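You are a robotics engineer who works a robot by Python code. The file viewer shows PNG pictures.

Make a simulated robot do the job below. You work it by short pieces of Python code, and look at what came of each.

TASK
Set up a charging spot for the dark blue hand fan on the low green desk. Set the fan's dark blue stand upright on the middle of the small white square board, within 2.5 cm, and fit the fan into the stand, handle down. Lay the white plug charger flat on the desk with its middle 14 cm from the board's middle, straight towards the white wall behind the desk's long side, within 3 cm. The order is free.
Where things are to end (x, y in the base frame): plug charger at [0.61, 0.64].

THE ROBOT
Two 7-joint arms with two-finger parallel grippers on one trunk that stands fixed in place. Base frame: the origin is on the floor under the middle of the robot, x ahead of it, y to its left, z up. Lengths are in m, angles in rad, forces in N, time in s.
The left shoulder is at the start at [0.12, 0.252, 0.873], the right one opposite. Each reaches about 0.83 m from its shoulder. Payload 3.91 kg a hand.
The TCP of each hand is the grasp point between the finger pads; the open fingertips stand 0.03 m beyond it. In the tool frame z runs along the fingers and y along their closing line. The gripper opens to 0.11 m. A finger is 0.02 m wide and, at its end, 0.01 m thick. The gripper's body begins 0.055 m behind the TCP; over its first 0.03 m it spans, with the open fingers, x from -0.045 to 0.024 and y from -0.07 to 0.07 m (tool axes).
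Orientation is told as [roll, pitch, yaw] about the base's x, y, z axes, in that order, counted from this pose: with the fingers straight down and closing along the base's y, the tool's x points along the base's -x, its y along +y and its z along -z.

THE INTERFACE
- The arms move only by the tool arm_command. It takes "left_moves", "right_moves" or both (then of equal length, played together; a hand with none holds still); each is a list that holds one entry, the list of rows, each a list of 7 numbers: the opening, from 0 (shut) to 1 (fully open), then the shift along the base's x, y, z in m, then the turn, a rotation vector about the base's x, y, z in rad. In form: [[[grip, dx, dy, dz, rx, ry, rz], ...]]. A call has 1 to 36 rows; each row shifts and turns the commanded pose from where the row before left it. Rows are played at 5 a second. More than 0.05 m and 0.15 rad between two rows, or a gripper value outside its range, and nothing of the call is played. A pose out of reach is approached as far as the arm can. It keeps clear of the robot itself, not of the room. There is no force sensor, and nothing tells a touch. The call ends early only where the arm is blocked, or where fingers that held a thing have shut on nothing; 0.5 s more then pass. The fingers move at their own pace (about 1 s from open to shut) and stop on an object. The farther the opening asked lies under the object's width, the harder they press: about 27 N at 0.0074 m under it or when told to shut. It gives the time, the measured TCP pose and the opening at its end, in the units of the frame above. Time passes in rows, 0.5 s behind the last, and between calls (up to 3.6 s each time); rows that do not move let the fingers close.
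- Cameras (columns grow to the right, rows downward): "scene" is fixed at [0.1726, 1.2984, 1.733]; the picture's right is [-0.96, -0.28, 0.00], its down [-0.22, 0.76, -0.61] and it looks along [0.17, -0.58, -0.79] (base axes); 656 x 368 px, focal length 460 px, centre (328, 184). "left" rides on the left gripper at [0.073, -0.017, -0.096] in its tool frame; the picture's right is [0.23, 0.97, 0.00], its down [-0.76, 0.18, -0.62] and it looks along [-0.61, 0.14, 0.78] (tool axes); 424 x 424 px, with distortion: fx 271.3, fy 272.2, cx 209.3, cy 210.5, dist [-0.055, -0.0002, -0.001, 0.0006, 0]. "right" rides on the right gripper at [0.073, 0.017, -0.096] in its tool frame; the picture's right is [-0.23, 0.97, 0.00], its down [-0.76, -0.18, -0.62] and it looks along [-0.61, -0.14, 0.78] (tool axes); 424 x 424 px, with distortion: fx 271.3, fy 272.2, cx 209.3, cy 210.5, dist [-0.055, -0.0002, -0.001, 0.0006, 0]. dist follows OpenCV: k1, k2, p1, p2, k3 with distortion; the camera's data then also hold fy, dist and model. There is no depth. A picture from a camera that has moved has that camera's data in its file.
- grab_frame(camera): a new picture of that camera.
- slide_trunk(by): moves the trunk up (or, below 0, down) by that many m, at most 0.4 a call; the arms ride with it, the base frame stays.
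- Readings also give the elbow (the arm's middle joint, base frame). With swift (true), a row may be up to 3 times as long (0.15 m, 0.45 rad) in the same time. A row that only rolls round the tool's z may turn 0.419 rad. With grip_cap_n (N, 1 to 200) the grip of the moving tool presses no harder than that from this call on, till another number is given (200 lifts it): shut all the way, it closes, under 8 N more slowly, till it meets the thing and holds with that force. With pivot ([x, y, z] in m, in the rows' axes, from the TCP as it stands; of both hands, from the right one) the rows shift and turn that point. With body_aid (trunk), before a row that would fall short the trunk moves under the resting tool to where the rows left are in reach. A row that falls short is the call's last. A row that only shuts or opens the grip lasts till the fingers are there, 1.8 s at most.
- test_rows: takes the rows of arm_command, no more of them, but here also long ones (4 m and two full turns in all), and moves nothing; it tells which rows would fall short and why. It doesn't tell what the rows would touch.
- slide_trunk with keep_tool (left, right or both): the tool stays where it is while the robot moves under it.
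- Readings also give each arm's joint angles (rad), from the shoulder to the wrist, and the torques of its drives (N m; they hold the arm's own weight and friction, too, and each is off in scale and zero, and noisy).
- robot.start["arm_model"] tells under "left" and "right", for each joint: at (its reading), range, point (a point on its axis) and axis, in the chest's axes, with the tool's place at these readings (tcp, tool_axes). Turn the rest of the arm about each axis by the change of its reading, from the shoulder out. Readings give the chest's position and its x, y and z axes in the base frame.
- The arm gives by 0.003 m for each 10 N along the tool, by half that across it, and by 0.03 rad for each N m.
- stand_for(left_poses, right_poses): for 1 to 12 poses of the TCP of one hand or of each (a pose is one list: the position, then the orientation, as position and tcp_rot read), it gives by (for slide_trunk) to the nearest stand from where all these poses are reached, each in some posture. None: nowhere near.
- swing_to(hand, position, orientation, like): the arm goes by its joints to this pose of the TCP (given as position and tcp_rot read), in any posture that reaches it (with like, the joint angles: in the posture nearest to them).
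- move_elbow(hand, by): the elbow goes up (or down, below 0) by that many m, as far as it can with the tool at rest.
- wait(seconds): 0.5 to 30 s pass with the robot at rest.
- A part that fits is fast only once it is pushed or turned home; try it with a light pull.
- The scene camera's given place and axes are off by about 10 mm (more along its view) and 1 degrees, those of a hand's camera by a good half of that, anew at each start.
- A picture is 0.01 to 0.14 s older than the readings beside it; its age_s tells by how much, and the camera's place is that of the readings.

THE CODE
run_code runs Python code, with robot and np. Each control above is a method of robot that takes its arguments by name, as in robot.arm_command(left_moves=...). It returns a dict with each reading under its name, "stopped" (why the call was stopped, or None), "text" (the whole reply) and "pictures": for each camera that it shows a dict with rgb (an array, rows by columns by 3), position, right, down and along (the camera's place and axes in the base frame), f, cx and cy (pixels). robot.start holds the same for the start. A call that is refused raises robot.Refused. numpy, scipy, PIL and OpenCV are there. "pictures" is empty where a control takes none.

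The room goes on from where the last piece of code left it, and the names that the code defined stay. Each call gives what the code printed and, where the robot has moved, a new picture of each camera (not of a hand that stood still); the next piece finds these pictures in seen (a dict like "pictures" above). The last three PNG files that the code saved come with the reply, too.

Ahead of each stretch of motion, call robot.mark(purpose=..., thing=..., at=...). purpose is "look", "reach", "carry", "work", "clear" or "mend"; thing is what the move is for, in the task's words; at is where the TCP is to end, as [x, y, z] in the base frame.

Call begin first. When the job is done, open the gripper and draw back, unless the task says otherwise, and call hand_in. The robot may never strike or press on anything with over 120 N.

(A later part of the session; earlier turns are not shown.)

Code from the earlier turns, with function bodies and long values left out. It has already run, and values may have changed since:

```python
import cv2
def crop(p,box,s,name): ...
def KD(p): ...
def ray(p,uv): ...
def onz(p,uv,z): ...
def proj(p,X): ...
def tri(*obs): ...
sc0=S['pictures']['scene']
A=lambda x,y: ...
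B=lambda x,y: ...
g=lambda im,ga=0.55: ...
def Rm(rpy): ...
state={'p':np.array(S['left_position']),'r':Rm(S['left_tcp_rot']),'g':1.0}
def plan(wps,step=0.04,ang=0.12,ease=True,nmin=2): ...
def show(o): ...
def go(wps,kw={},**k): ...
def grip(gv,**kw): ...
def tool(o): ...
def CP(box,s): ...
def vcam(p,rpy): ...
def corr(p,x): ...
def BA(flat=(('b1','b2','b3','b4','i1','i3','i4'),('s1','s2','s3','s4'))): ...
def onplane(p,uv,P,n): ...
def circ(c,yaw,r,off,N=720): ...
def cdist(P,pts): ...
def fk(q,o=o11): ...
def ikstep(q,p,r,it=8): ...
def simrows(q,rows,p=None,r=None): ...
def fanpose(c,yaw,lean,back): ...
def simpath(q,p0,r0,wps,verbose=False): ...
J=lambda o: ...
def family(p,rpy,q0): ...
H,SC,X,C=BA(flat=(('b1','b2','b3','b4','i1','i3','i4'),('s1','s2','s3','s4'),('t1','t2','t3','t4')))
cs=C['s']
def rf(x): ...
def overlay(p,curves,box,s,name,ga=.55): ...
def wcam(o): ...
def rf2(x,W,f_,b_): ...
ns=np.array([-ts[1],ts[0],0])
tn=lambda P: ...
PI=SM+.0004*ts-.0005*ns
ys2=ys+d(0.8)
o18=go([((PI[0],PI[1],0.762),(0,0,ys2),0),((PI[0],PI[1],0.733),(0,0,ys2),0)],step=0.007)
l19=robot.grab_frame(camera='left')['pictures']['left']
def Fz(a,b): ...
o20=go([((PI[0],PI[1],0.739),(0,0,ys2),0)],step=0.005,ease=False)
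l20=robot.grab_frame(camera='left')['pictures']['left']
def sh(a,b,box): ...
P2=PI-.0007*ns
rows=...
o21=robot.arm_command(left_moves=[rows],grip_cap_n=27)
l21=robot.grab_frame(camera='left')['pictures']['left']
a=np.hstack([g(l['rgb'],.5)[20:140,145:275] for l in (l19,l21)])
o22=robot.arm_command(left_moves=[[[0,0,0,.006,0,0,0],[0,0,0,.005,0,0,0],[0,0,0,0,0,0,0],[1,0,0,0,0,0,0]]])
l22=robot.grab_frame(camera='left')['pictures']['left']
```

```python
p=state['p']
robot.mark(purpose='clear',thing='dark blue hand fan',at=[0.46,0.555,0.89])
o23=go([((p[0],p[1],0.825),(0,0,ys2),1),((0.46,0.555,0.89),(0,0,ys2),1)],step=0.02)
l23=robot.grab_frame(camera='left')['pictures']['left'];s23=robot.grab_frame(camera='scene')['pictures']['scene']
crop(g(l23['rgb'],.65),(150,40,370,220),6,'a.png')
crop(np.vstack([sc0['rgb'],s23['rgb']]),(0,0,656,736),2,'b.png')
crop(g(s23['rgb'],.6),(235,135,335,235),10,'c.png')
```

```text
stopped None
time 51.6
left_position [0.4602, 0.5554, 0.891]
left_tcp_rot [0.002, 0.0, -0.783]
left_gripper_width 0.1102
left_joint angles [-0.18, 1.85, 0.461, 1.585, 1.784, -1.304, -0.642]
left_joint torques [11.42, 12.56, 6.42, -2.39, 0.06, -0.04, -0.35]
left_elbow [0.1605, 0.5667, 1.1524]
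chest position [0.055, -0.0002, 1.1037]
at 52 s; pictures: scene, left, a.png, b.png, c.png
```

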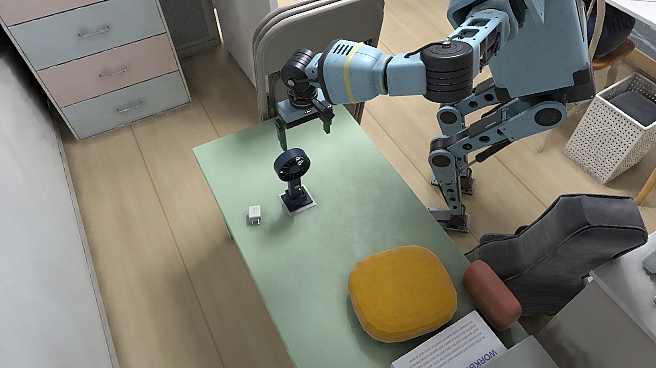

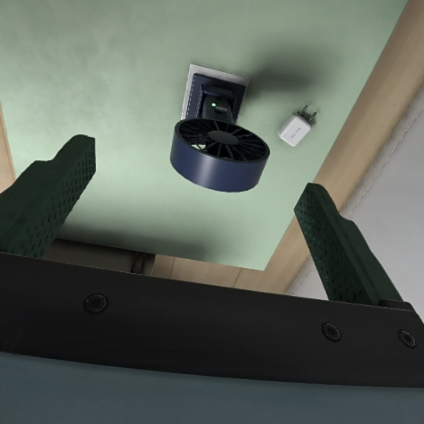

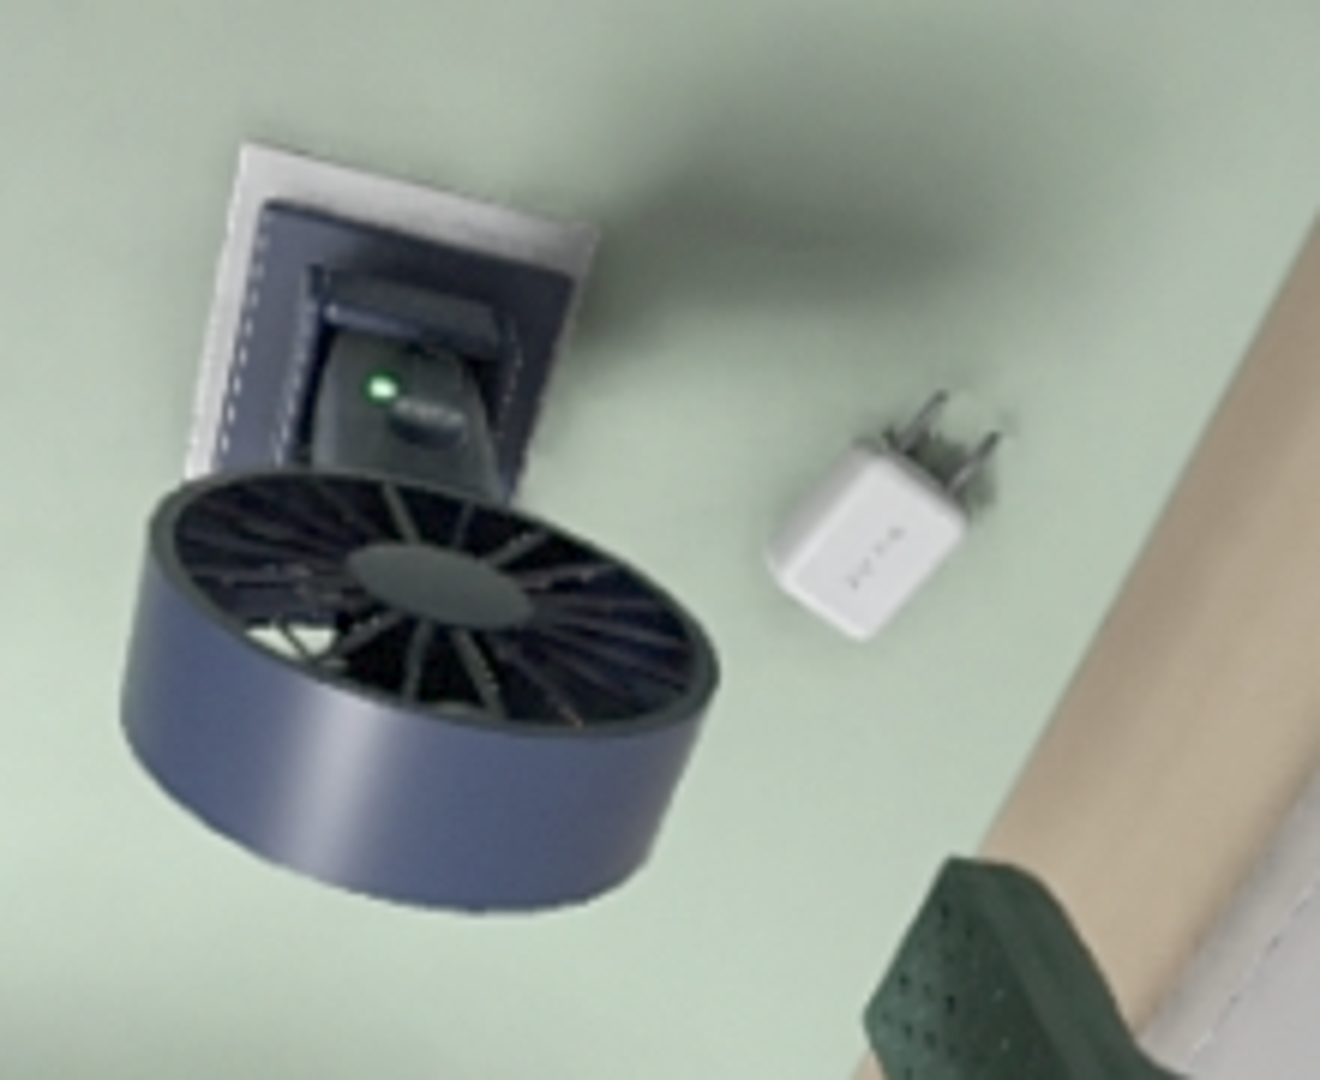

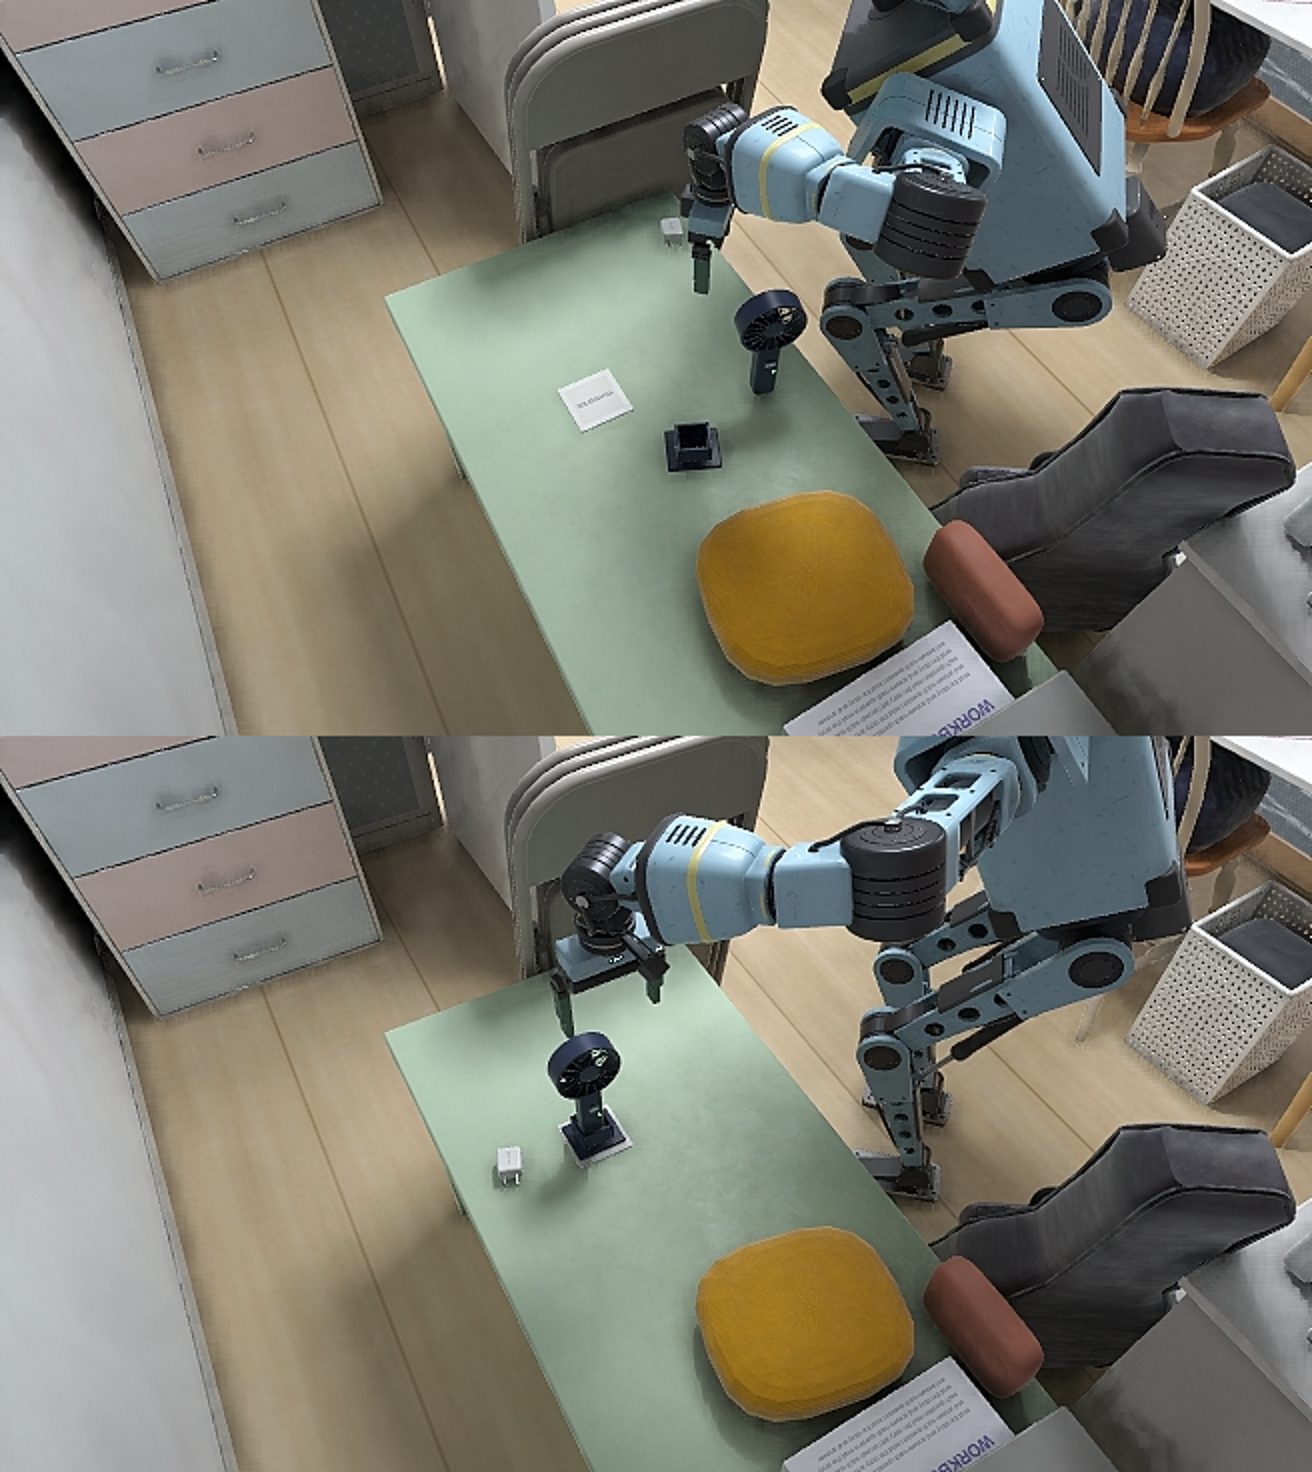

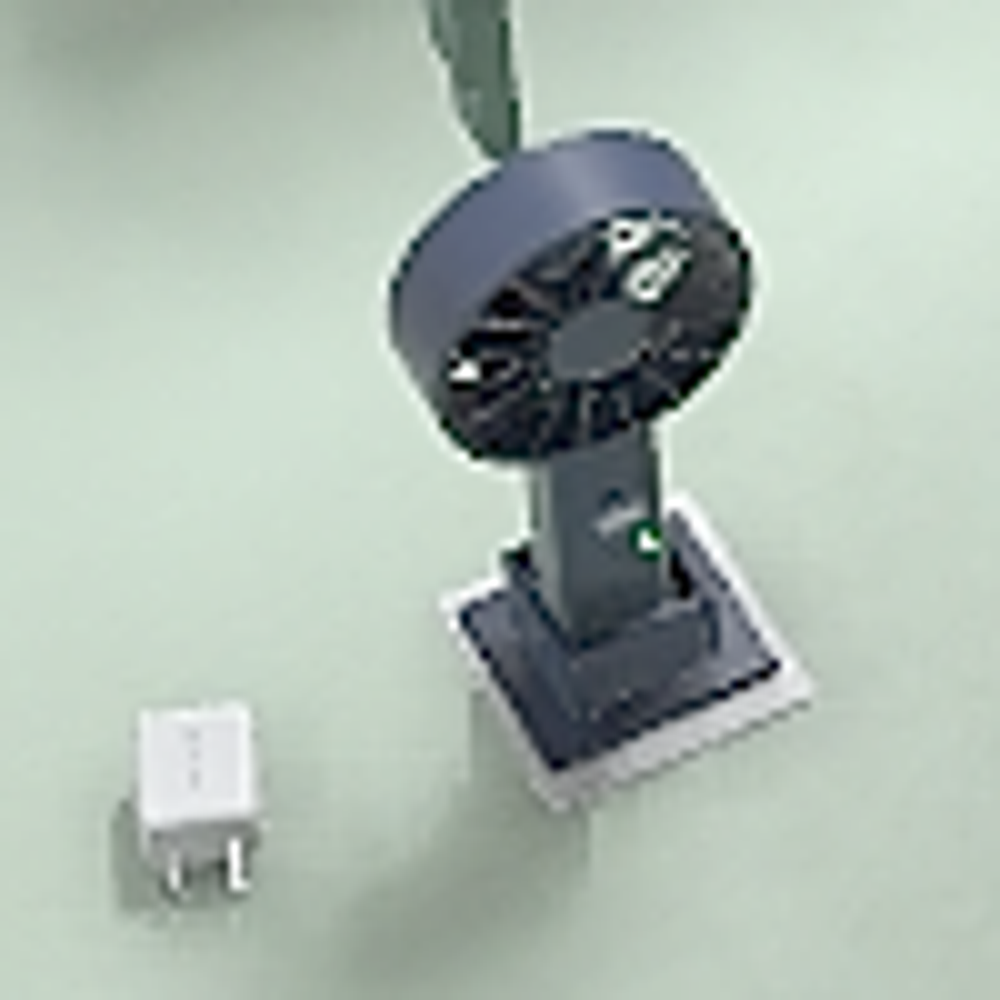

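```python
W=wcam(o23);cp=CP((150,40),6);cq=CP((235,135),10)
ch=tri((W,cp(876,555)),(cs,cq(195,760)))[0];bm=np.mean([X[k] for k in('b1','b2','b3','b4')],0)
st=(onz(cs,cq(457,610),.557)+onz(cs,cq(786,665),.557))/2
print('charger',ch,'from board',np.linalg.norm((ch-bm)[:2]),np.degrees(np.arctan2(*(ch-bm)[[1,0]])),'stand off',np.linalg.norm((st-bm)[:2]),'hub',tri((W,cp(440,586)),(cs,cq(600,340))))
```

```text
charger [0.6147 0.6287 0.5735] from board 0.13863280378720985 40.74063044320905 stand off 0.001871483329885786 hub (array([0.5021, 0.5515, 0.7231]), [0.0005, 0.0005])
at 52 s; pictures: none, as the robot has not moved
```

Request:
hand_in()

```text
Handed in.
```

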